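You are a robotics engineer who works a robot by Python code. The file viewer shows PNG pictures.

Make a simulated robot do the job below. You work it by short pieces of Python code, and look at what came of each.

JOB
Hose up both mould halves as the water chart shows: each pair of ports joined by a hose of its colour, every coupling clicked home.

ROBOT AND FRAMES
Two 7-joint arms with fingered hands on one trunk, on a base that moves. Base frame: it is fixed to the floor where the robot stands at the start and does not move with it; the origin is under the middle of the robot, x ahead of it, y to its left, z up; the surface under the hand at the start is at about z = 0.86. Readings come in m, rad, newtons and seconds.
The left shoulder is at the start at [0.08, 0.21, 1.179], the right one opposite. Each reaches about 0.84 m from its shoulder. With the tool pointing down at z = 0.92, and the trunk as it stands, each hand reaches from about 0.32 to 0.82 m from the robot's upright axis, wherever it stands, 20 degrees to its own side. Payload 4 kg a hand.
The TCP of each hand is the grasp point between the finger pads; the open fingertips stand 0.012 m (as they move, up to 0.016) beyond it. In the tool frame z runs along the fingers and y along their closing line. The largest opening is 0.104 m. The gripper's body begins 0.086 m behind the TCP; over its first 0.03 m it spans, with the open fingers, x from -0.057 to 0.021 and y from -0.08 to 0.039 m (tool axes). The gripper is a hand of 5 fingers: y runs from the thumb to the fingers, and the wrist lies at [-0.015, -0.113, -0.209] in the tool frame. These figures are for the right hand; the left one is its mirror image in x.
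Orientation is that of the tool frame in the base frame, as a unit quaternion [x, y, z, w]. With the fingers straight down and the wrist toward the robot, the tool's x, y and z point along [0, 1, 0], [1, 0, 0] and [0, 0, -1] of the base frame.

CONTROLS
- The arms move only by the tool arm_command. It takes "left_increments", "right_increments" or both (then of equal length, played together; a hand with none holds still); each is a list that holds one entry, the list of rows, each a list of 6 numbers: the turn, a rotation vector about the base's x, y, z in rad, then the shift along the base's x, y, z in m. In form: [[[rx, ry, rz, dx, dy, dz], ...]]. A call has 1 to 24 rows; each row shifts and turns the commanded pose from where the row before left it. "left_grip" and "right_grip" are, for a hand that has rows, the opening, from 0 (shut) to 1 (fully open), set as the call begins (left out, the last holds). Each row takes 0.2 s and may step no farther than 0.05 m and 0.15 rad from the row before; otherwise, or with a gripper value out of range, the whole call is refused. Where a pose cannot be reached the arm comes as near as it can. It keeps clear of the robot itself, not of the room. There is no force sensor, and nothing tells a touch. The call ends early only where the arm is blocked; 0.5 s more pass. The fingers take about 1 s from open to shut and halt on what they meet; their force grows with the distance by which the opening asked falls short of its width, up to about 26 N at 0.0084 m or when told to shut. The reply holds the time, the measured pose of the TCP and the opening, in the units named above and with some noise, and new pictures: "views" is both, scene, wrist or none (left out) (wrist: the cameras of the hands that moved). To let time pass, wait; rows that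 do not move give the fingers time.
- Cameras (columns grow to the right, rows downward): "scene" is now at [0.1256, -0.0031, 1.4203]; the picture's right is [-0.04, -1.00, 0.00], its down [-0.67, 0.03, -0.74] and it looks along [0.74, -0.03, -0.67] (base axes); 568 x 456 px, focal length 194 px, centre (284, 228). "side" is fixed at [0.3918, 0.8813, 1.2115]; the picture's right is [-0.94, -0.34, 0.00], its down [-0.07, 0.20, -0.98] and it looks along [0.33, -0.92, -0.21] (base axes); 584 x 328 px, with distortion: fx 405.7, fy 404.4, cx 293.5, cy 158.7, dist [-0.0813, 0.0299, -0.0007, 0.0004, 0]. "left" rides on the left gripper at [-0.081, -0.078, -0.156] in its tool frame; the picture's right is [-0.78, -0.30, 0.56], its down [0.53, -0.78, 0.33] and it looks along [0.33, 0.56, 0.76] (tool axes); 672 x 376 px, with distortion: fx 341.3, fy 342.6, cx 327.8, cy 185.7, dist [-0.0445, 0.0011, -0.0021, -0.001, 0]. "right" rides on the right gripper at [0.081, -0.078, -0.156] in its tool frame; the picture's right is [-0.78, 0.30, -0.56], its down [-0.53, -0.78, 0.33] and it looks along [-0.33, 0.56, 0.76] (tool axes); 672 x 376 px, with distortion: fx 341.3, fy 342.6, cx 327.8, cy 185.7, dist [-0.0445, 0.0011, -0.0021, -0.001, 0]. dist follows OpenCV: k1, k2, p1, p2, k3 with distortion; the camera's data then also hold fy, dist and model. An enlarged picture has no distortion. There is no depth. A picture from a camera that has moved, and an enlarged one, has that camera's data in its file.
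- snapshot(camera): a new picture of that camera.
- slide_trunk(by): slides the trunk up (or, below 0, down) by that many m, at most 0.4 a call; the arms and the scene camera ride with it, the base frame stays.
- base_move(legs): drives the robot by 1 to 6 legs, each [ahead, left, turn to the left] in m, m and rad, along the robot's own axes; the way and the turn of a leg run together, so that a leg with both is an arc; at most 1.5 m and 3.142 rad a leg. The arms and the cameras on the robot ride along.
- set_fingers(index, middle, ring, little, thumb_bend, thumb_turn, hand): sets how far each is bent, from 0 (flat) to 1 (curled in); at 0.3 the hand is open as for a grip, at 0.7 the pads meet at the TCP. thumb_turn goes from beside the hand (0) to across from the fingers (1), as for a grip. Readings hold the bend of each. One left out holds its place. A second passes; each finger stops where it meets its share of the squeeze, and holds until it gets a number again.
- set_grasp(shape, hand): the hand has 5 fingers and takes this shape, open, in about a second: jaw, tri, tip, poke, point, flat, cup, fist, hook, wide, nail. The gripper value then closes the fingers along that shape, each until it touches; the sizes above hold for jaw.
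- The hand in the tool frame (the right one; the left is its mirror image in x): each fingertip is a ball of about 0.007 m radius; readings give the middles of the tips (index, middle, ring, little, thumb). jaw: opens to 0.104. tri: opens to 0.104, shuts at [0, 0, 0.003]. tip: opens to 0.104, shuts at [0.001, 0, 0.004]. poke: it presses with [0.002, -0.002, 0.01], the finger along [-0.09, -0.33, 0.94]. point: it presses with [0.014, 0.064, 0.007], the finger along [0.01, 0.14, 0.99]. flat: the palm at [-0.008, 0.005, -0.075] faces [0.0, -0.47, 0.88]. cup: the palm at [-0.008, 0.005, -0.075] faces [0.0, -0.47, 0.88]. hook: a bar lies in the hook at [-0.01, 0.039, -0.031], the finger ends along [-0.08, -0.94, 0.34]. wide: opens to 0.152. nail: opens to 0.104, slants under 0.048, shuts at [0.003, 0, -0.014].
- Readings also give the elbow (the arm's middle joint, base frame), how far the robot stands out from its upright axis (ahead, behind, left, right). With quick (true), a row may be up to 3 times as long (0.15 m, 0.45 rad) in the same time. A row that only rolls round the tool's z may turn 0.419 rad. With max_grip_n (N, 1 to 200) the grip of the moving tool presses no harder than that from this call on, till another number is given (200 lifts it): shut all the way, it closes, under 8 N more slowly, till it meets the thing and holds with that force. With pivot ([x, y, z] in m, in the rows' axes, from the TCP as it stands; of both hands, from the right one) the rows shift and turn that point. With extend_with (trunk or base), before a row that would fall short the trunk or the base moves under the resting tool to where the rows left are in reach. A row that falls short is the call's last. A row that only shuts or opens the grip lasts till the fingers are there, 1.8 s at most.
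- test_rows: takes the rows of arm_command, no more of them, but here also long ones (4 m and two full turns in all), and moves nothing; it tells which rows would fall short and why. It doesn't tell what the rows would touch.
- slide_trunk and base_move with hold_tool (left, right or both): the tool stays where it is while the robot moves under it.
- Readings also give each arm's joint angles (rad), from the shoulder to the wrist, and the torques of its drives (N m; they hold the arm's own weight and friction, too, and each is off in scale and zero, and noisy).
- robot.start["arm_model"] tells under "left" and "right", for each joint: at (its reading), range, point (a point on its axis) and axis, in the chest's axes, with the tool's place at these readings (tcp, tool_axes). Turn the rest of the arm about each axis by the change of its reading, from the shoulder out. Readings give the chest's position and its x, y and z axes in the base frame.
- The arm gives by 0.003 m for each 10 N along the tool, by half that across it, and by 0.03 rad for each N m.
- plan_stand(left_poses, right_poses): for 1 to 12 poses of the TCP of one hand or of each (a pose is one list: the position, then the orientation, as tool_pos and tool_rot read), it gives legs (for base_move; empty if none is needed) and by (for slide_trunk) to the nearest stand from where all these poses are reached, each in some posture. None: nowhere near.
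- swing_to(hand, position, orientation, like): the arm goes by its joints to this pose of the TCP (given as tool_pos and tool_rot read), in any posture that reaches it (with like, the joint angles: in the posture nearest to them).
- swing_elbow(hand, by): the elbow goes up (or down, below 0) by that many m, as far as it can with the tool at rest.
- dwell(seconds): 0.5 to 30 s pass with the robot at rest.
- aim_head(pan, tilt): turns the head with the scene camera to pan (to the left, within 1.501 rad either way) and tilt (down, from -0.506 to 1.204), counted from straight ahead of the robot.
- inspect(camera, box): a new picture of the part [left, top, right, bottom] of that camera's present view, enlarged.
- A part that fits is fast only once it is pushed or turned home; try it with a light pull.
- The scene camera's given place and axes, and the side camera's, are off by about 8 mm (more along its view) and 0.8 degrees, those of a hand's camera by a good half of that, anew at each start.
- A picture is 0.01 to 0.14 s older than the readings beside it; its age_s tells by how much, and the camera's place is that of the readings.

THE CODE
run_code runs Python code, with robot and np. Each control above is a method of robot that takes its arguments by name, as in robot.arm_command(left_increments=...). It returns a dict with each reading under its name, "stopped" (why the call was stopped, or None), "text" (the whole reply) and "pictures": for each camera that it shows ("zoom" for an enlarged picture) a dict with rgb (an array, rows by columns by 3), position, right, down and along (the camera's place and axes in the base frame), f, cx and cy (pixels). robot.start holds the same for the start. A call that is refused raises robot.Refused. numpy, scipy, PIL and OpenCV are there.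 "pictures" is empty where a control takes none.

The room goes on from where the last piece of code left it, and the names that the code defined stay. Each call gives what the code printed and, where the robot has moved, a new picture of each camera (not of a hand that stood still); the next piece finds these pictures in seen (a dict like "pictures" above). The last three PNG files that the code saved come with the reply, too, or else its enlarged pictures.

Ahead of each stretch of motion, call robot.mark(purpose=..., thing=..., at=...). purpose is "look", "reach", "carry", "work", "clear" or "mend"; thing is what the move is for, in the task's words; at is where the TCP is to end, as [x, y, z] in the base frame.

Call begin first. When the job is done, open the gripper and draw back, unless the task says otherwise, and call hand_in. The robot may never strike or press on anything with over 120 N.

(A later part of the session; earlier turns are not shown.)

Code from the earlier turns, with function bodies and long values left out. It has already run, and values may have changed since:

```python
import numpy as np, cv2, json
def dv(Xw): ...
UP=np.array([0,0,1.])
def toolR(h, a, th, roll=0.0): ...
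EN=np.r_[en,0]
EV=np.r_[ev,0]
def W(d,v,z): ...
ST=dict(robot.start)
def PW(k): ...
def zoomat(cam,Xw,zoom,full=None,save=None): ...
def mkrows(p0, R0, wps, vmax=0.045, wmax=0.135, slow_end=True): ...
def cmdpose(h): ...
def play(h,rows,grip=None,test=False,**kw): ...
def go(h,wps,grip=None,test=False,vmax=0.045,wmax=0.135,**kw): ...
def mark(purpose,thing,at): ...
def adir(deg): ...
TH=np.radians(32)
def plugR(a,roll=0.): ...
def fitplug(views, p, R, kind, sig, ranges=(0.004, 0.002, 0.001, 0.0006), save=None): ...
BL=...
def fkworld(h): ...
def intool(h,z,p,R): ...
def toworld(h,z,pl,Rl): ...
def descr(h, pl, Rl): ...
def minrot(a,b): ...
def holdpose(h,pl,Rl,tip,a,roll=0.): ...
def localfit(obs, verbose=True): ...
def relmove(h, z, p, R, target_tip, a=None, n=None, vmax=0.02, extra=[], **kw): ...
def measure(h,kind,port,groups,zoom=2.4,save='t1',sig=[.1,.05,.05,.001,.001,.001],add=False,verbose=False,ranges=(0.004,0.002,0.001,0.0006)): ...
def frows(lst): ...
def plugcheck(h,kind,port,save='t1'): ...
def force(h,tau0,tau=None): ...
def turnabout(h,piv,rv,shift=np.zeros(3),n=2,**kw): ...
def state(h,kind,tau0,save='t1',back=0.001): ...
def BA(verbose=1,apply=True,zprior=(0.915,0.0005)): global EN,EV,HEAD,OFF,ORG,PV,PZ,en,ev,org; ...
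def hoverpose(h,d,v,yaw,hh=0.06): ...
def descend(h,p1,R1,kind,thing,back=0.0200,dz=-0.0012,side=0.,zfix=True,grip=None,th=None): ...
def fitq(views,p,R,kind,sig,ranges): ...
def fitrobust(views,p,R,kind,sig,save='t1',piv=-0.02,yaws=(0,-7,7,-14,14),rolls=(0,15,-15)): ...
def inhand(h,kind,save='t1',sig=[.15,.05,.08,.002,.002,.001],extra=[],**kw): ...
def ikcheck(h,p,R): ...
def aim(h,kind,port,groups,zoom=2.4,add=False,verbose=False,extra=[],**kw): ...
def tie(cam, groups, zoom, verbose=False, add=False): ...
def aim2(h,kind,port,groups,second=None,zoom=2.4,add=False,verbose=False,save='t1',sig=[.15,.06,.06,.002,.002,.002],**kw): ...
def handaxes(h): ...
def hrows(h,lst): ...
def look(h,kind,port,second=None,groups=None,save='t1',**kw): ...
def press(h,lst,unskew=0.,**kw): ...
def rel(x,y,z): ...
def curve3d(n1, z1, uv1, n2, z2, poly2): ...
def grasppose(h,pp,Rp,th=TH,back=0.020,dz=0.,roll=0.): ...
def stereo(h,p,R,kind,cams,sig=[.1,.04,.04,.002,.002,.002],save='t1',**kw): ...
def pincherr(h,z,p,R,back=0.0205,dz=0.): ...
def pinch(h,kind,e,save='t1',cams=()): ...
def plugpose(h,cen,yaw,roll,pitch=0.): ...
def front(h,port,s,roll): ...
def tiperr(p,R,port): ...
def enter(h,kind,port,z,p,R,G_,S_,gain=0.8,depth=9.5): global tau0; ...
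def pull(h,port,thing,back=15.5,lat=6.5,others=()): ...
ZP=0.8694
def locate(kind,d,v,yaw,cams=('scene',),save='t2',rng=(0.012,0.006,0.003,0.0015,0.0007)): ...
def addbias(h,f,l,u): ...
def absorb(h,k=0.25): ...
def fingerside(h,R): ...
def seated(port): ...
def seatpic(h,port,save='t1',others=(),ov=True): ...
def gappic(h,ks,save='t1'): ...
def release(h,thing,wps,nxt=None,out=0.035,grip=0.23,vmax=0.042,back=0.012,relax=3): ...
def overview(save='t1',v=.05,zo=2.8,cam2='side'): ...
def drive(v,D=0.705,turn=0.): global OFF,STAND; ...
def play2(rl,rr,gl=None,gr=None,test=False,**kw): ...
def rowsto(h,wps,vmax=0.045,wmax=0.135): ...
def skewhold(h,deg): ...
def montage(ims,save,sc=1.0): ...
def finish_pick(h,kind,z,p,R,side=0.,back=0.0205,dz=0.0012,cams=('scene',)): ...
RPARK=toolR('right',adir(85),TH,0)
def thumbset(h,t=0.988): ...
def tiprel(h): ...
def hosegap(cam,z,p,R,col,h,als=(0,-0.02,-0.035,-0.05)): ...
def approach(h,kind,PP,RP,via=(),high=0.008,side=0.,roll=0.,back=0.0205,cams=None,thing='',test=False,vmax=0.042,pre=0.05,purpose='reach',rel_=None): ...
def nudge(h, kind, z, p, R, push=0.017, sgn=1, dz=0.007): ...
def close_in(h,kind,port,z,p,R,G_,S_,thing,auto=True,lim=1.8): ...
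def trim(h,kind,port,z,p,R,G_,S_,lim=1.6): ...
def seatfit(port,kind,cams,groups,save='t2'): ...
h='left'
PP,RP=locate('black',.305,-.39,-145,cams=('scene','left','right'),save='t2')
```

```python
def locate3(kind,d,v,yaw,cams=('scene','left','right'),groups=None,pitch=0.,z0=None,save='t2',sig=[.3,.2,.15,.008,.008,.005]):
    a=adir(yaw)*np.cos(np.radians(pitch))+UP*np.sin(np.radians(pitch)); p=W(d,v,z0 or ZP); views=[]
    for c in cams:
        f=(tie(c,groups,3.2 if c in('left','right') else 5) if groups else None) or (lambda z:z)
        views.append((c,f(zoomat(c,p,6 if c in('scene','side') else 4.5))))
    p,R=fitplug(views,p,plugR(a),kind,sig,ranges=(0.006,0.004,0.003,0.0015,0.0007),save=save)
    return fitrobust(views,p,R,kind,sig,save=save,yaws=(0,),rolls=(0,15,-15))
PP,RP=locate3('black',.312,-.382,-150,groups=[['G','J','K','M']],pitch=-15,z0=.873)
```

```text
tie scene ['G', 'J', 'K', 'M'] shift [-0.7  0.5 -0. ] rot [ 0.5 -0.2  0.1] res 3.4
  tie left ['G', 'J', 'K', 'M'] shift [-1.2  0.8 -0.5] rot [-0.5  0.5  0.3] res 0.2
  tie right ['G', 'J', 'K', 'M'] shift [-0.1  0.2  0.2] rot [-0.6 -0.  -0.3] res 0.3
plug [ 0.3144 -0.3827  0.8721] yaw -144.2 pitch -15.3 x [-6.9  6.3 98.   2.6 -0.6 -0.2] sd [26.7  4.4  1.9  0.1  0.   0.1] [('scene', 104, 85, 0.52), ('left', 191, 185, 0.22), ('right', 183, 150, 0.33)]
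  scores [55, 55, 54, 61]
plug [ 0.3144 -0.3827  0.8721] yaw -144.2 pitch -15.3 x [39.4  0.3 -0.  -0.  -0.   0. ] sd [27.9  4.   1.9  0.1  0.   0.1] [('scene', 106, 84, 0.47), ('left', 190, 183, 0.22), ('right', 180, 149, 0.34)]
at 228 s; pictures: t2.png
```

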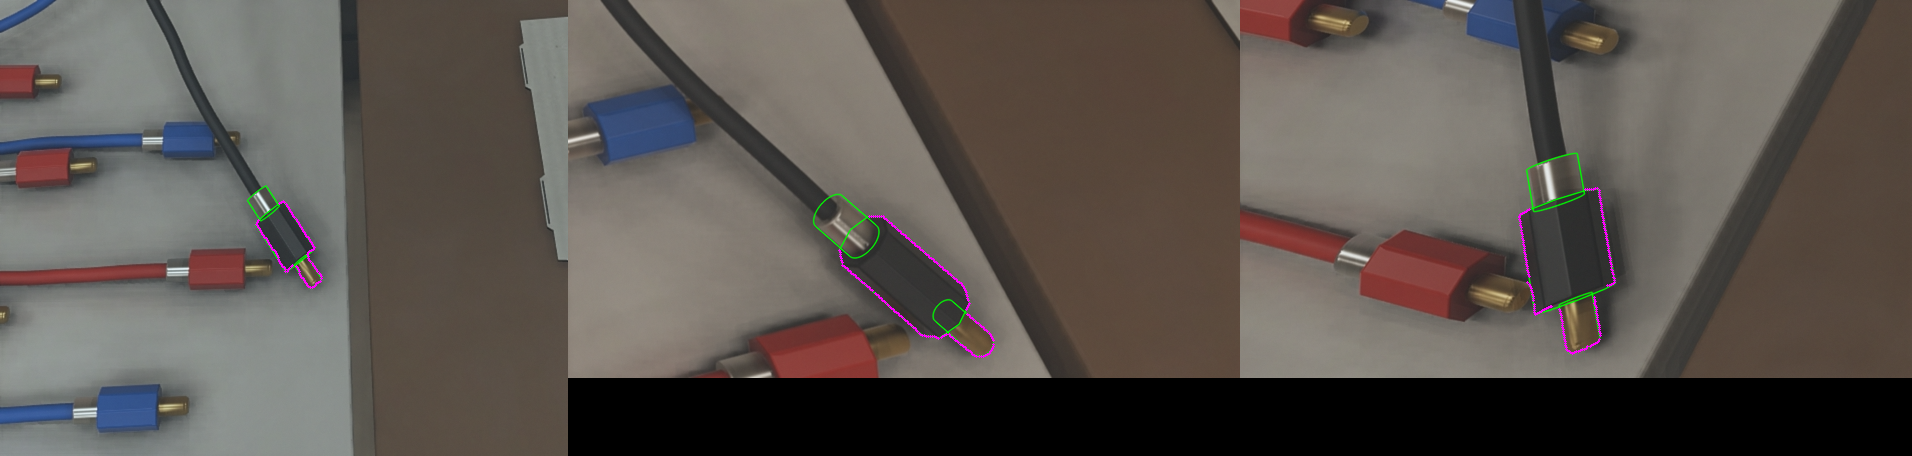

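```python
def approach(h,kind,PP,RP,via=(),high=0.008,side=0.,roll=0.,back=0.0205,cams=None,thing='',test=False,vmax=0.042,pre=0.05,purpose='reach',rel_=None,flat=True,sig=[.08,.01,.04,.003,.003,.0003],relax=4):
    R0=plugR(np.r_[RP[:2,0],0] if flat else RP[:,0]); pg,Rg=grasppose(h,PP,R0,back=back,dz=0.0012,roll=np.radians(roll))
    p1=pg+fingerside(h,R0)*side+UP*high
    w=list(via)+[(p1+(UP*0.6-Rg[:,2]*0.4)*pre,Rg),(p1,Rg)]
    print(ikcheck(h,*w[-1]))
    if test: return go(h,w,test=True,vmax=vmax)
    if rel_: release(h,rel_,w,nxt=thing,relax=relax,vmax=vmax)
    else:
        mark(purpose,thing,pg); go(h,w,grip=0.23,vmax=vmax,wmax=0.145); absorb(h)
    c=[('right' if h=='left' else 'left')] if cams is None else list(cams)
    z,p,R=stereo(h,PP,RP,kind,c,sig=sig,yaws=(0,-3,3))
    print('pinch err',(np.array([EN,EV,UP])@pincherr(h,z,p,R,0.0205,0.0012)*1000).round(1))
    return z,p,R
approach(h,'black',PP,RP,test=True,flat=False)
z,p,R=approach(h,'black',PP,RP,flat=False,thing='right coupling of second black hose',cams=(),sig=[.08,.02,.04,.003,.003,.0005])
```

```text
(array([ 0.74,  0.39, -1.05,  1.68,  0.9 , -1.42, -0.43]), np.float64(0.0), np.float64(0.58))
11 every row is in reach
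left fingertips at the last pose, as now bent (base frame): [[0.512, -0.355, 0.887], [0.522, -0.324, 0.934], [0.539, -0.313, 0.938], [0.549, -0.308, 0.94], [0.496, -0.318, 0.888]]
(array([ 0.74,  0.39, -1.05,  1.68,  0.9 , -1.42, -0.43]), np.float64(0.0), np.float64(0.58))
left 10 rows; t 231.1 dvz [ 0.2934 -0.3683  0.8878] err mm [ 3.4  2.4 -2.3] rot mrad [ 0. -2.  9.] w 0.0256 q [0.775, 0.398, -1.086, 1.679, 0.911, -1.405, -0.424]
  scores [133, 135]
plug [ 0.3168 -0.3818  0.8718] yaw -144.2 pitch -15.0 x [ 3.7  0.1  0.  -0.  -0.   0. ] sd [43.8  8.5  3.8  0.1  0.1  0.3] [('left', 165, 151, 0.13)]
  in hand: pinch at (along,side,up) mm [-27.5   2.3   5.6] lean 31.5 skew -0.3 roll -0.3
pinch err [-5.6 -1.2 -6. ]
at 231 s; pictures: scene, left, side, t1.png
```

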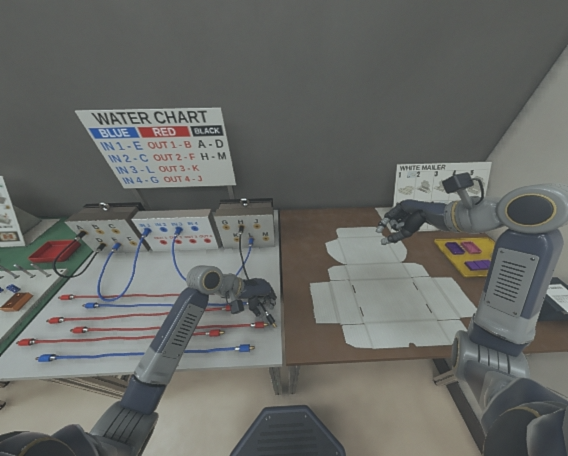

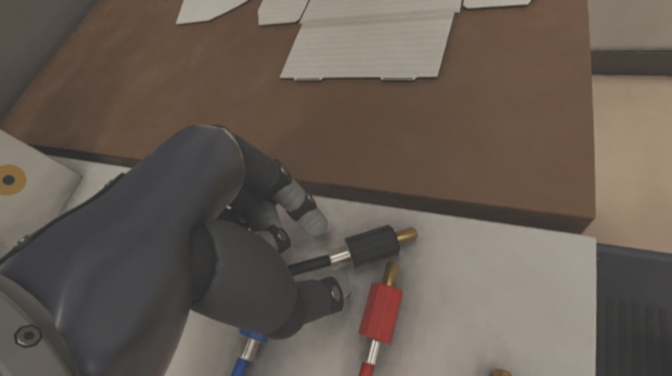

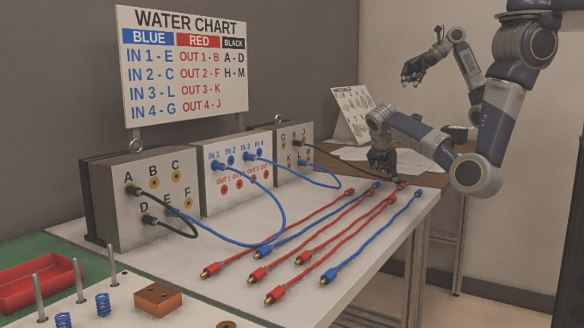

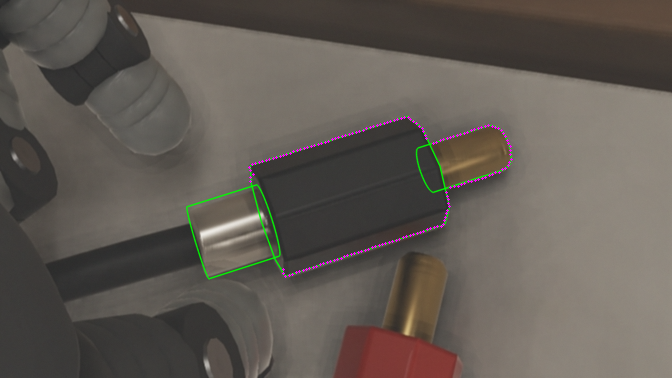

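```python
z,p,R=finish_pick(h,'black',z,p,R,dz=0.0,cams=())
thumbset(h,0.992)
z,p,R=inhand(h,'black',save='t2',yaws=(0,-7,7,14)); tiprel(h)
w=[plugpose(h,W(.295,-.40,.895),-128,0,-15),plugpose(h,W(.225,-.44,.925),-85,0,-10),plugpose(h,W(.145,-.43,.935),-45,0,-5),plugpose(h,W(.08,-.378,.922),-10,0,0),front(h,'M',0.020,0)]
for q in w+[front(h,'M',-0.022,0)]: print(ikcheck(h,*q))
go(h,w,test=True,vmax=0.03,wmax=0.135)
```

```text
left 2 rows; t 231.9 dvz [ 0.3004 -0.3712  0.8817] err mm [ 1.5  0.2 -0.8] rot mrad [-2. -2.  7.] w 0.0256 q [0.798, 0.361, -1.098, 1.689, 0.885, -1.405, -0.442]
left 1 rows; t 233.4 dvz [ 0.3004 -0.3712  0.8819] err mm [ 1.5  0.2 -0.6] rot mrad [-2. -2.  7.] w 0.0055 q [0.798, 0.363, -1.1, 1.689, 0.887, -1.407, -0.442]
  tips [-0.0003, 0.0092, 0.0043] [-0.0003, -0.0123, 0.0033] bend [0.67, 0.96, 0.98, 0.99, 0.67, 1.0] tq [0.9  8.18 1.42 7.13 0.78 0.65 0.05] [0.56, 8.31, 1.77, 7.73, 0.83, 0.51, 0.03]
  scores [128, 129, 128, 128]
plug [ 0.3178 -0.3799  0.8721] yaw -147.1 pitch -16.3 x [-4.9  0.5  0.2  0.   0.  -0. ] sd [54.2  8.4  3.9  0.1  0.1  0.3] [('left', 156, 141, 0.14)]
  in hand: pinch at (along,side,up) mm [-21.1   0.3   0.8] lean 32.9 skew -3.1 roll -0.3
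  thumb set: tips [-0.0003, 0.0092, 0.0043] [-0.0018, -0.0118, 0.0033] w 0.0064
  scores [132, 130, 122, 127]
plug [ 0.3182 -0.3831  0.8723] yaw -142.9 pitch -15.8 x [-14.6   1.6   0.1  -0.1  -0.1   0.2] sd [39.4  9.   4.5  0.2  0.2  0.5] [('left', 157, 150, 0.14)]
  in hand: pinch at (along,side,up) mm [-21.9   0.8   0.4] lean 32.4 skew 0.9 roll 3.4
  index, thumb centre in coupling axes (along, finger side, up): [[-21.6, 10.5, -0.3], [-21.2, -10.5, 1.4]]
(array([ 0.75,  0.37, -1.09,  1.76,  0.74, -1.33, -0.11]), np.float64(0.0), np.float64(0.68))
(array([ 0.41,  0.37, -1.  ,  1.81,  0.13, -1.28,  0.89]), np.float64(0.0), np.float64(0.72))
(array([ 0.01,  0.54, -0.83,  1.56, -0.27, -1.52,  1.72]), np.float64(0.0), np.float64(0.49))
(array([-0.24,  0.72, -0.63,  1.12, -0.43, -1.68,  2.27]), np.float64(0.0), np.float64(0.33))
(array([-0.33,  0.87, -0.54,  0.83, -0.43, -1.66,  2.41]), np.float64(0.0), np.float64(0.35))
(array([-0.38,  1.01, -0.49,  0.54, -0.42, -1.51,  2.43]), np.float64(0.0), np.float64(0.49))
20 every row is in reach
left fingertips at the last pose, as now bent (base frame): [[0.731, -0.367, 0.917], [0.691, -0.37, 0.961], [0.672, -0.37, 0.96], [0.659, -0.368, 0.958], [0.726, -0.388, 0.919]]
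at 235 s; pictures: scene, left, side, t1.png, t2.png
```

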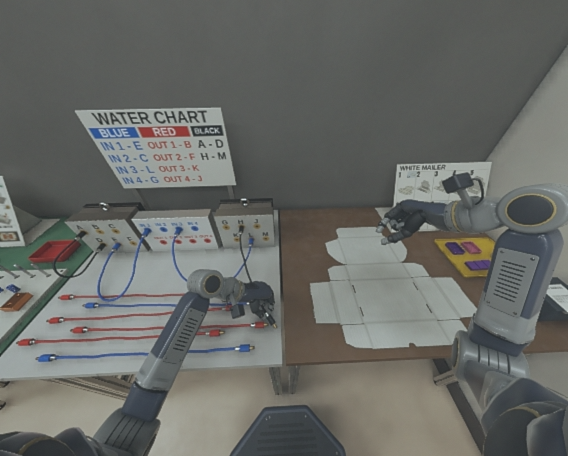

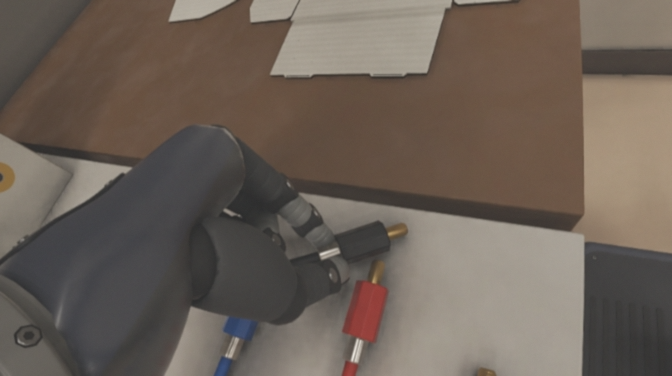

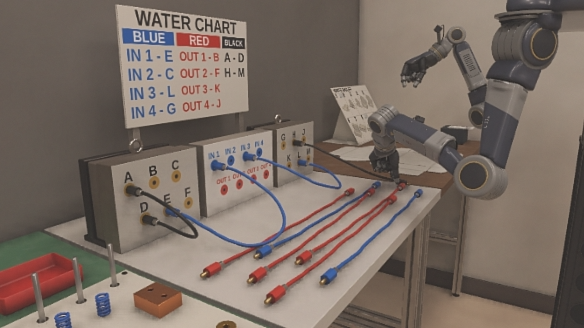

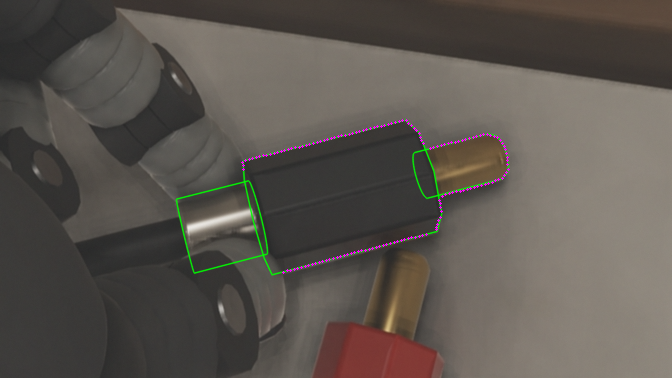

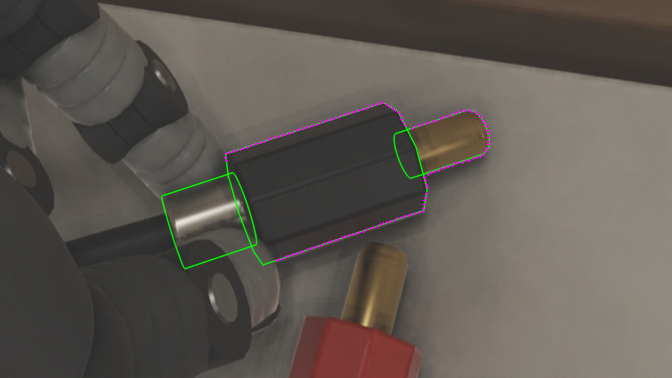

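```python
mark('carry','right coupling of second black hose to M',w[-1][0])
thumbset(h,0.985)
go(h,w,vmax=0.03,wmax=0.135); absorb(h)
print(ST[h+'_fingertips'][0],ST[h+'_fingertips'][4])
G_=[['J','M']]; S_=[('right',[['G','J','M']],3.0)]
z,p,R=aim2(h,'black','M',G_,S_,yaws=(0,-6,6,-12,12)); tiprel(h)
```

```text
thumb set: tips [-0.0003, 0.0092, 0.0043] [-0.0018, -0.0118, 0.0033] w 0.0064
left 20 rows; t 240.4 dvz [ 0.0718 -0.3645  0.9205] err mm [ 0.3 -3.7  2. ] rot mrad [7. 4. 9.] w 0.0064 q [-0.305, 0.887, -0.63, 0.827, -0.356, -1.691, 2.442]
[-0.0003, 0.0092, 0.0043] [-0.0037, -0.0124, 0.0029]
  tie left ['J', 'M'] shift [-0.   1.4 -1.1] rot [-0.  -0.4  0.2] res 0.1
  tie right ['G', 'M'] shift [-1.8 -0.4 -0.5] rot [ 0.2 -0.  -0.1] res 0.2
  scores [105, 104, 106, 101]
plug [ 0.0461 -0.3623  0.9145] yaw 8.6 pitch -4.5 x [-6.7 -0.6 -0.5  0.   0.  -0. ] sd [24.   7.6  4.   0.1  0.1  0.2] [('left', 151, 147, 0.4), ('right', 96, 79, 0.24)]
  in hand: pinch at (along,side,up) mm [-23.1   1.5   0.4] lean 36.7 skew 9.0 roll 3.0
  TIP - PORT (fwd,left,up) mm [-18.59   4.    -2.98]
  index, thumb centre in coupling axes (along, finger side, up): [[-21.4, 11.1, -0.3], [-23.0, -10.5, 2.9]]
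at 240 s; pictures: scene, left, side, t1.png
```

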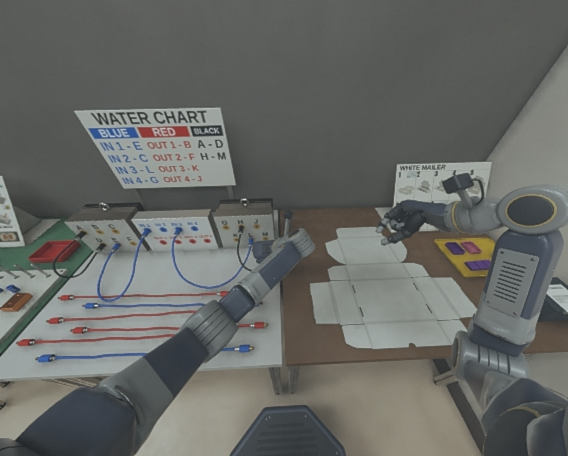

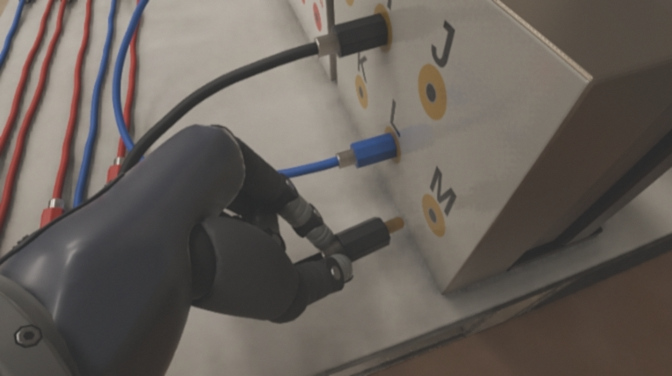

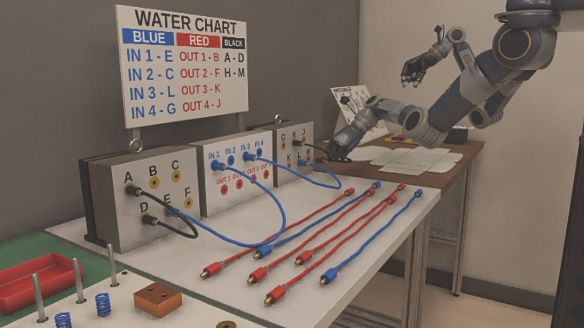

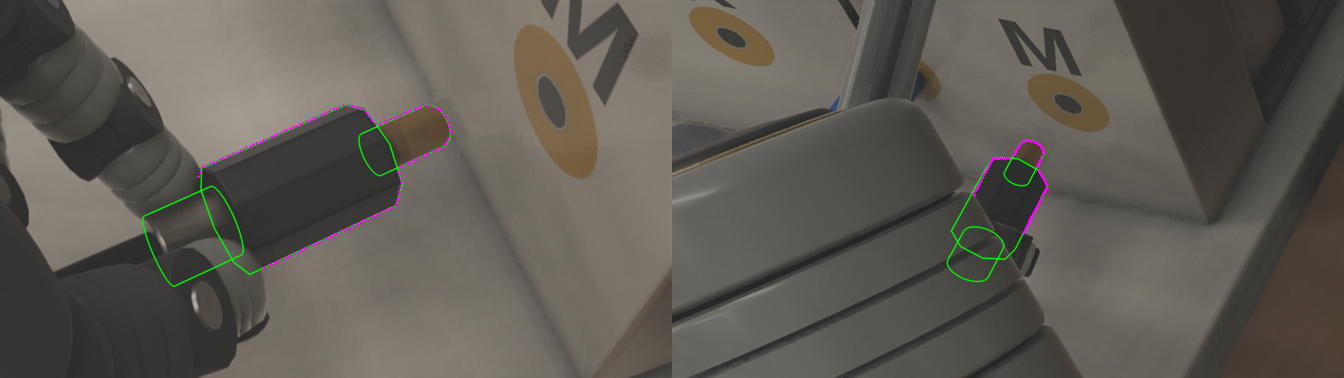

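```python
G_=[['J','K']]; S_=[('right',[['G','J','M']],3.0)]
z,p,R=close_in(h,'black','M',z,p,R,[['J','M']],S_,'right coupling of second black hose')
```

```text
left 2 rows; t 241.2 dvz [ 0.0577 -0.3598  0.9204] err mm [-0.  -2.4  2.8] rot mrad [6. 1. 2.] w 0.0064 q [-0.209, 0.799, -0.688, 0.962, -0.412, -1.552, 2.368]
  tie left ['J', 'M'] shift [-0.7  0.8 -0.6] rot [-1.  -1.   0.5] res 0.4
  tie right ['G', 'M'] shift [-1.6 -0.7 -0.6] rot [ 0.3 -0.  -0.1] res 0.2
  scores [104, 104, 104, 102]
plug [ 0.0307 -0.3612  0.916 ] yaw 1.4 pitch 0.4 x [-0.5  0.9  0.5 -0.  -0.   0. ] sd [13.3  6.7  4.2  0.1  0.1  0.2] [('left', 150, 148, 0.44), ('right', 119, 116, 0.14)]
  in hand: pinch at (along,side,up) mm [-23.2   1.5   0.7] lean 36.4 skew 10.8 roll 5.3
  TIP - PORT (fwd,left,up) mm [-2.81  1.64  0.93]
  index, thumb centre in coupling axes (along, finger side, up): [[-21.2, 11.1, -0.1], [-22.6, -9.7, 2.3]]
  NOT ENTERED [-2.8  1.6  0.9] 1.5
at 241 s; pictures: scene, left, side, t1.png
```

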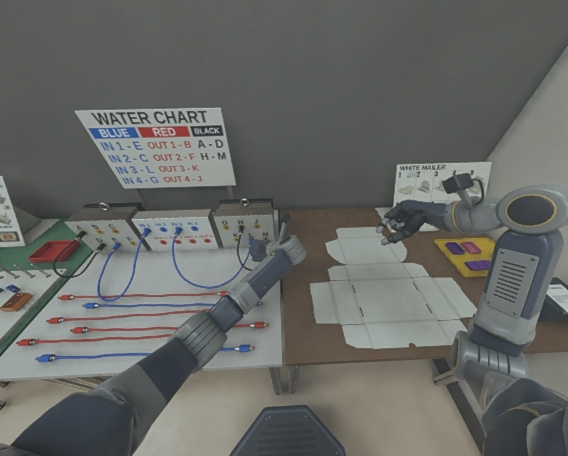

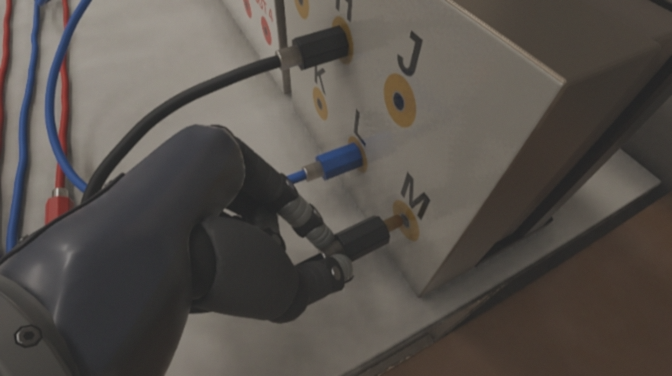

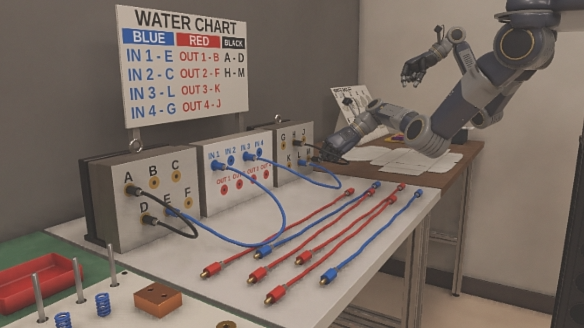

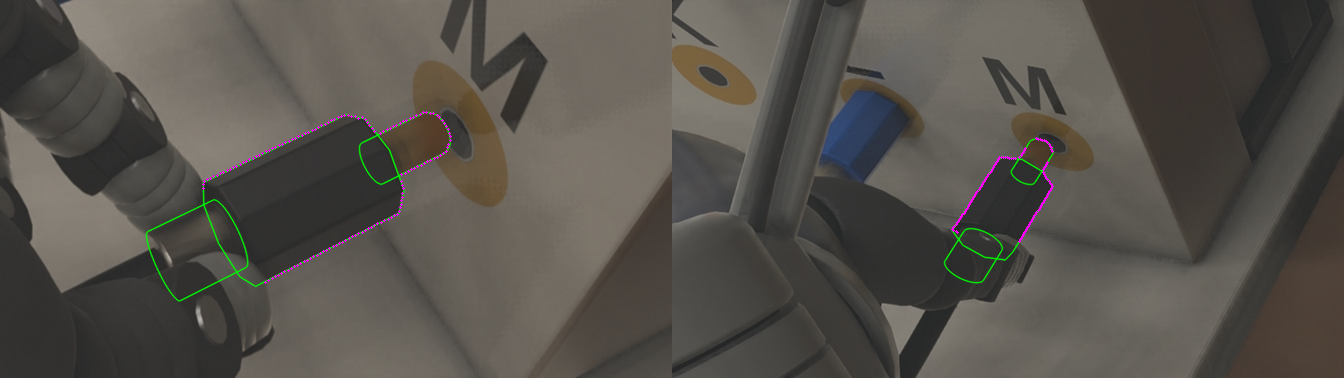

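```python
G_=[['J','K']]; S_=[('right',[['G','K']],3.0)]
z,p,R=enter(h,'black','M',z,p,R,G_,S_,gain=0.85,depth=10.5); tiprel(h)
```

```text
left 4 rows; t 242.3 dvz [ 0.0461 -0.3603  0.9182] err mm [-1.8 -1.5  1.4] rot mrad [5. 3. 4.] w 0.0063 q [-0.229, 0.84, -0.675, 0.881, -0.398, -1.517, 2.375]
  F fwd,thumbward,handward 5.6 0.4 0.4 idx [-0.0003, 0.0092, 0.0043] thumb [-0.0038, -0.0115, 0.0039]
  tie left ['J', 'K'] shift [-1.3  1.1 -0.3] rot [ 0.4 -0.3 -0.3] res 0.1
  tie right ['G', 'K'] shift [-1.6 -0.4 -0.7] rot [ 0.2  0.4 -0.2] res 0.5
  scores [65, 65, 65, 64]
plug [ 0.0196 -0.362   0.9138] yaw 0.8 pitch 0.6 x [-0.   1.6  1.1  0.   0.  -0. ] sd [15.1 11.4  6.8  0.1  0.1  0.2] [('left', 119, 104, 0.57), ('right', 106, 93, 0.26)]
  in hand: pinch at (along,side,up) mm [-22.4   1.3   1.4] lean 35.9 skew 10.0 roll 4.3
  TIP - PORT (fwd,left,up) mm [ 8.23  0.46 -1.15]
  rear is off (thumbward,handward) deg 0.8 -0.6
  index, thumb centre in coupling axes (along, finger side, up): [[-20.5, 10.9, 0.7], [-21.6, -10.0, 3.0]]
at 242 s; pictures: scene, left, side, t1.png
```

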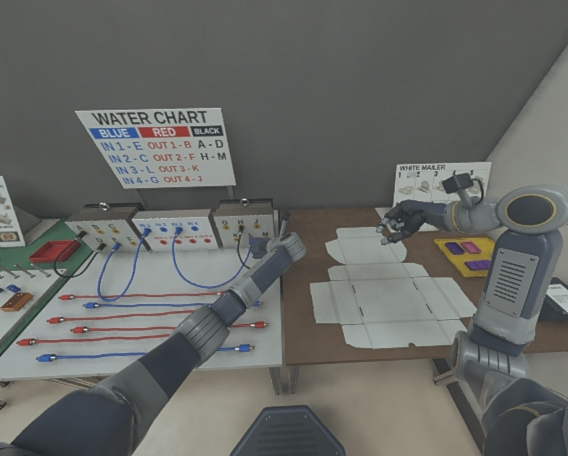

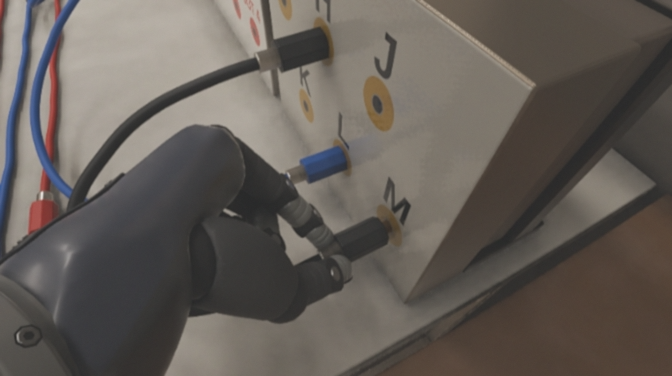

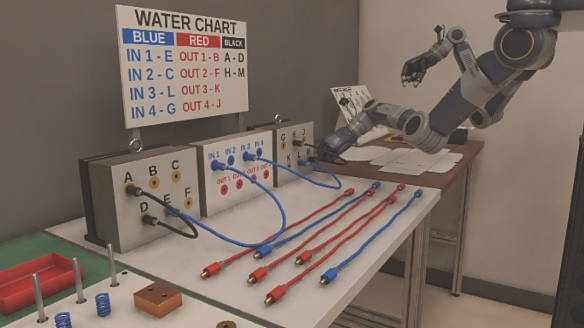

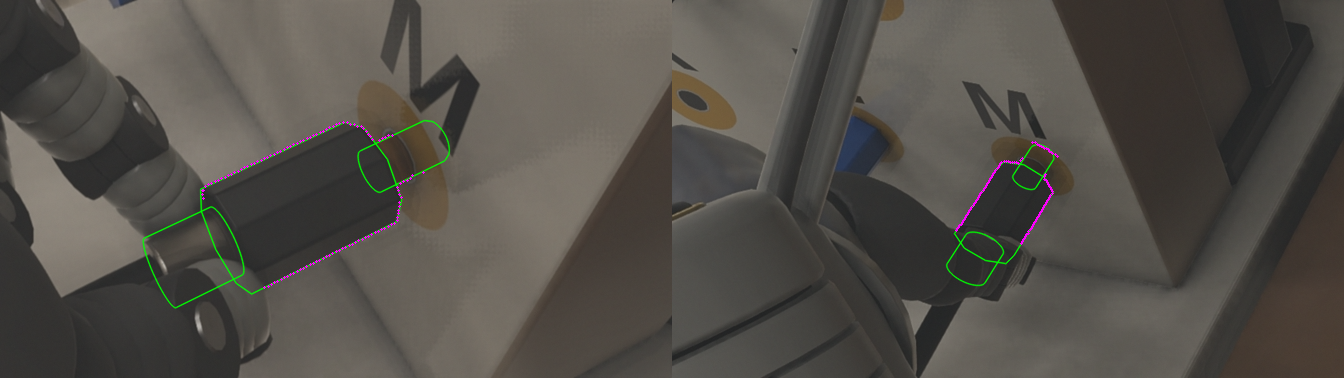

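```python
def pull(h,port,thing,back=15.5,lat=5,others=(),down=0.8):
    mark('work','light pull on the '+thing,cmdpose(h)[0]-EN*back/1000)
    press(h,[(-back*.38,-lat*.6,-down*.5),(-back*.36,-lat*.4,-down*.5),(-back*.26,0,0)]); seatpic(h,port,others=others)
press(h,[(3.3,1.0,.3),(3.3,1.4,0),(3,1.3,0),(2.8,0.9,0),(2.2,.4,0)])
seatpic(h,'M',others=('right','side'))
```

```text
left 5 rows; t 243.5 dvz [ 0.0379 -0.3614  0.917 ] err mm [-8.1  2.4 -0. ] rot mrad [ 9. 10. 11.] w 0.0062 q [-0.255, 0.881, -0.661, 0.794, -0.386, -1.489, 2.386]
  F fwd,thumbward,handward 20.0 5.7 -1.1 idx [-0.0003, 0.0092, 0.0043] thumb [-0.0021, -0.0122, 0.0036]
at 243 s; pictures: scene, left, side, t1.png
```

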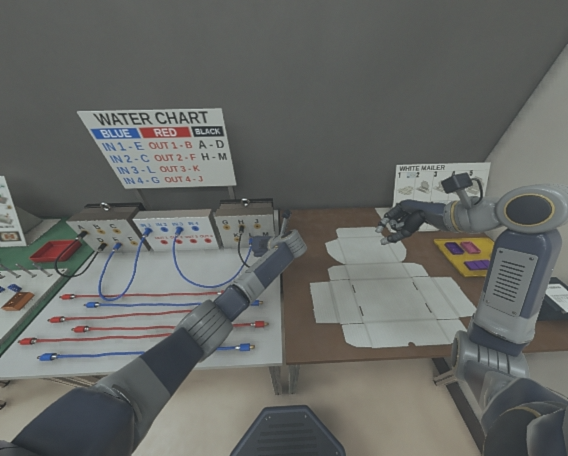

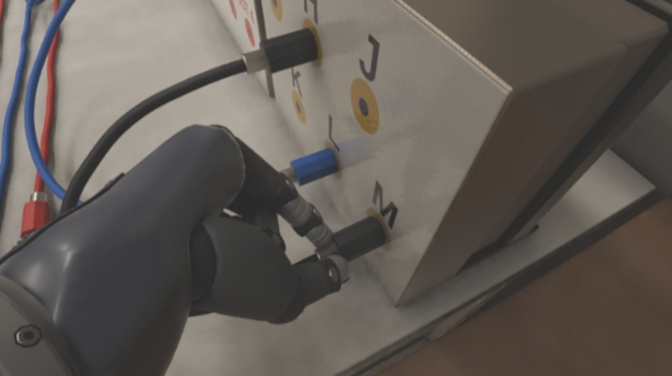

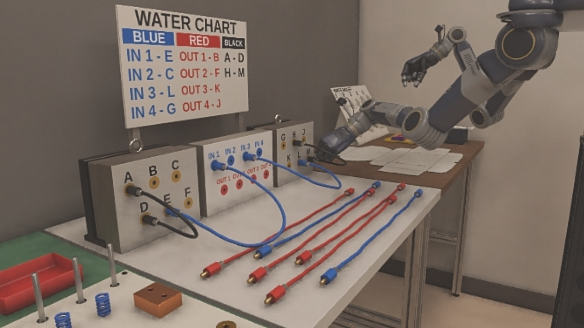

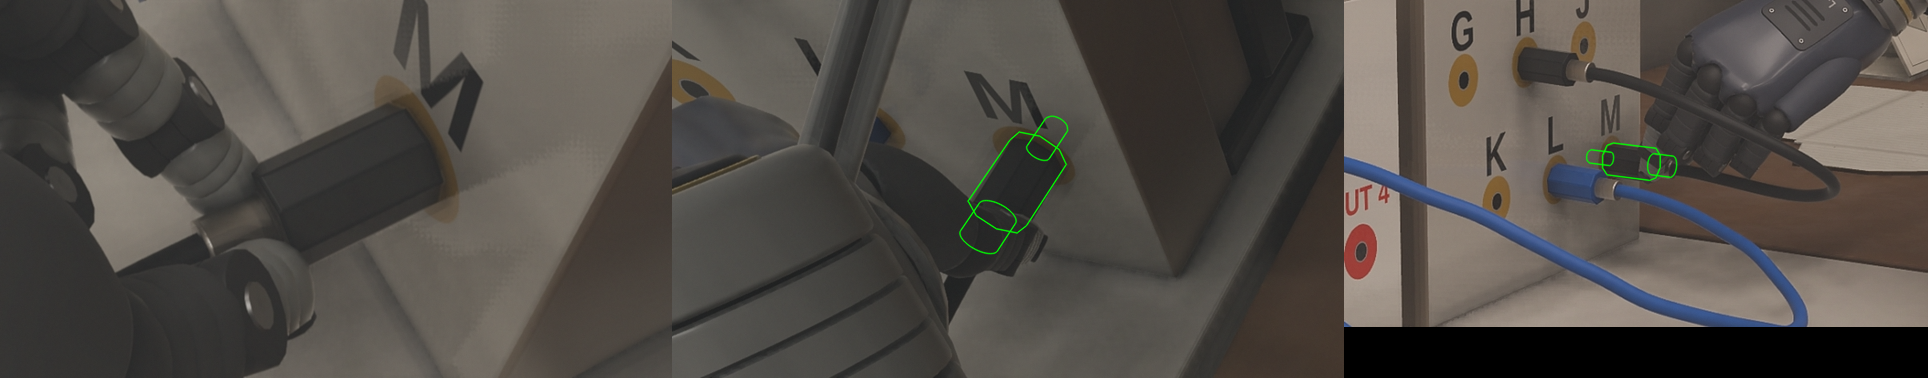

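```python
pull(h,'M','coupling in M',back=15,lat=4.8,others=('right','side'))
P4,R4=locate('red',.2098,-.2207,-90,cams=('scene','side'),save='t2')
montage([zoomat('side',W(.14,-.2,.91),3.6),zoomat('scene',W(.14,-.15,.88),3.6)],'t3')
```

```text
left 3 rows; t 244.5 dvz [ 0.0433 -0.3612  0.9181] err mm [ 1.4 -2.2  1.8] rot mrad [ 4. -3. -0.] w 0.0061 q [-0.232, 0.84, -0.668, 0.878, -0.407, -1.508, 2.379]
  F fwd,thumbward,handward -6.6 1.5 -0.3 idx [-0.0003, 0.0092, 0.0043] thumb [-0.0041, -0.0115, 0.0029]
plug [ 0.2175 -0.2219  0.8693] yaw -91.6 pitch -0.0 x [  8.6   0.5 -27.4   1.2  -7.7  -0.1] sd [34.5  4.7 13.1  0.5  0.2  0.2] [('scene', 16, 14, 0.81), ('side', 68, 54, 0.24)]
at 244 s; pictures: scene, left, side, t1.png, t2.png, t3.png
```

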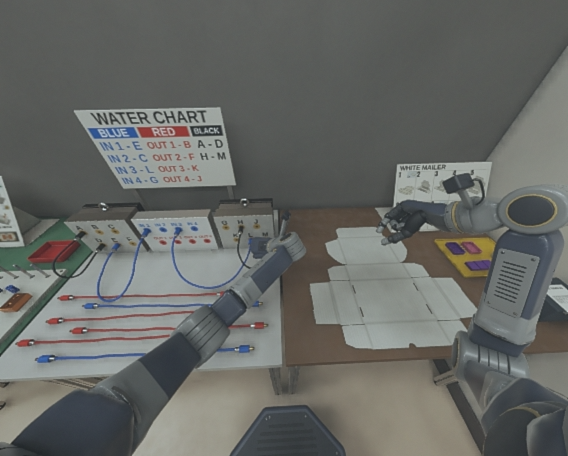

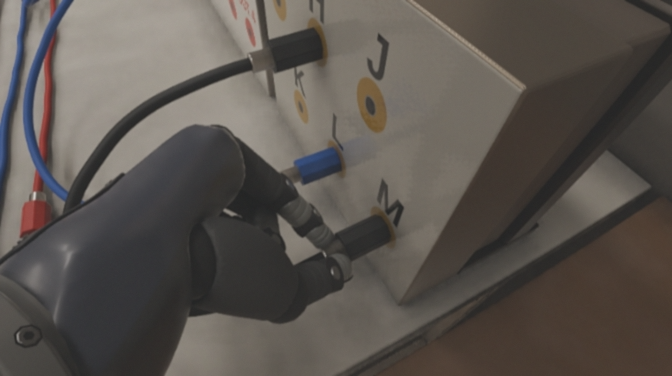

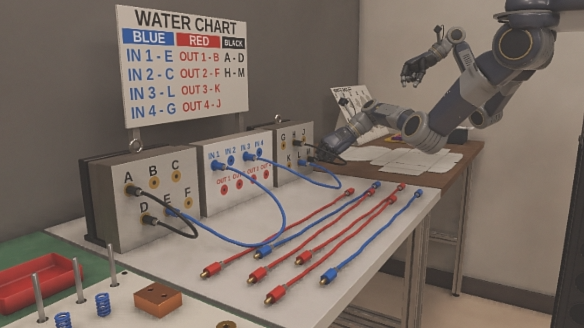

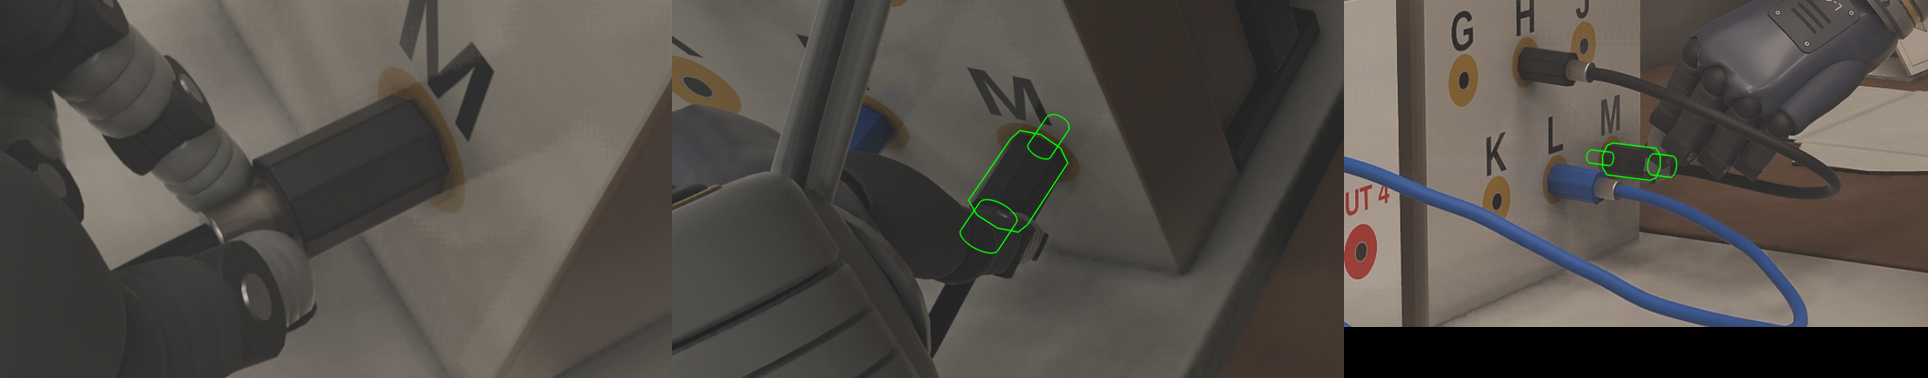

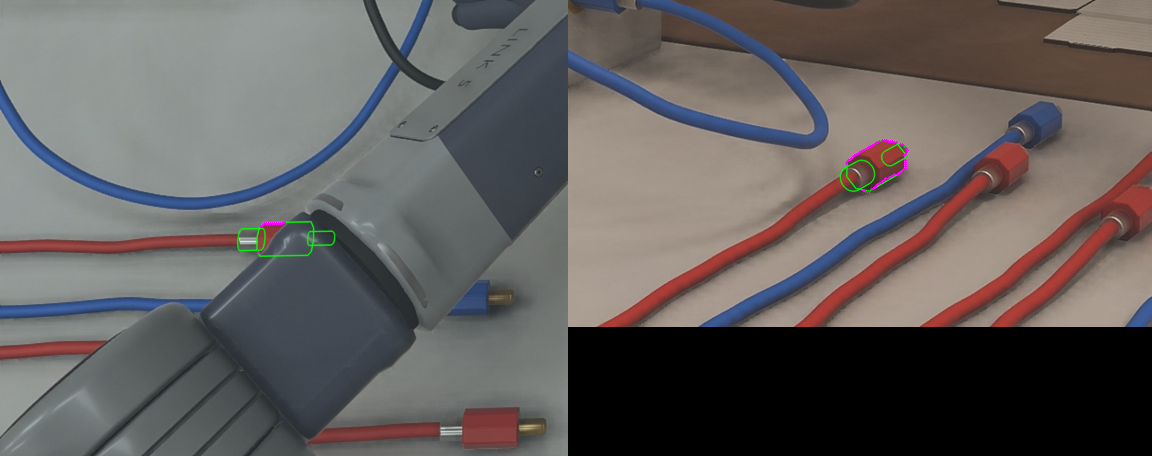

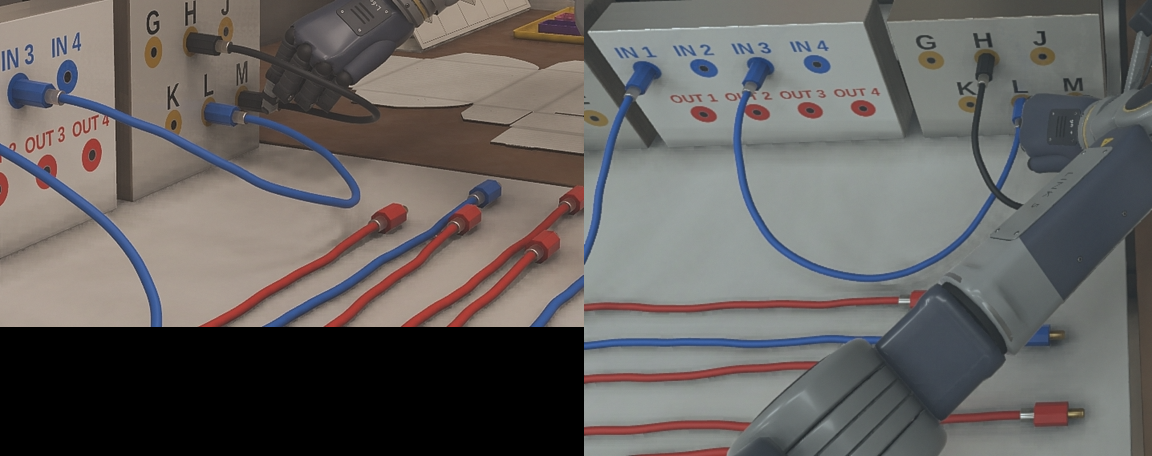

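```python
def release(h,thing,wps,nxt=None,out=0.035,grip=0.23,vmax=0.042,back=0.012,relax=3):
    et,eu=handaxes(h); p0,R0=cmdpose(h)
    mark('clear',thing,p0+eu*out if nxt else wps[-1][0])
    a=np.array(hrows(h,[(relax,0,0),(0,0,0)])); p1=p0+a[:,3:].sum(0)
    play(h,a,grip=grip)
    if nxt: mark('reach',nxt,wps[-1][0])
    r=play(h,mkrows(p1,R0,[(p1+eu*out-EN*back,R0)]+list(wps),vmax,0.145)); absorb(h); return r
_rel0=release
release=lambda h,thing,wps,**kw:_rel0(h,thing,wps,**{'out':0.05,'back':0.005,**kw})
via=[(W(.12,-.355,1.02),toolR(h,adir(-30),TH,0)),(W(.215,-.26,1.0),toolR(h,adir(-70),TH,0))]
PP,RP=P4,R4
z,p,R=approach(h,'red',PP,RP,via=via,side=-0.006,high=0.008,thing='right coupling of first red hose',rel_='coupling in M',cams=(),relax=3)
release=_rel0
montage([zoomat('side',p,6),zoomat('scene',p,6)],'t2')
```

```text
(array([ 1.  ,  0.23, -0.67,  1.61,  0.82, -1.29, -0.17]), np.float64(0.0), np.float64(0.71))
left 2 rows; t 245.5 dvz [ 0.0428 -0.3613  0.9178] err mm [-1.1 -2.3  1.5] rot mrad [ 3. -3.  2.] w 0.0256 q [-0.236, 0.846, -0.667, 0.862, -0.401, -1.501, 2.379]
left 14 rows; t 249.0 dvz [ 0.2202 -0.1997  0.8834] err mm [ 2.1 -0.8  2. ] rot mrad [-0.  1. -3.] w 0.0244 q [0.96, 0.229, -0.63, 1.611, 0.808, -1.3, -0.164]
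  scores [127, 126]
plug [ 0.2181 -0.2222  0.8691] yaw -92.4 pitch -0.0 x [19.4  0.5  0.9  0.   0.  -0.1] sd [28.   7.3  3.1  0.1  0.1  0.3] [('left', 165, 156, 0.21)]
  in hand: pinch at (along,side,up) mm [-19.9  -1.7  10.4] lean 32.0 skew -0.8 roll -5.3
pinch err [ 2.6  0.5 -9. ]
at 249 s; pictures: scene, left, side, t1.png, t2.png
```

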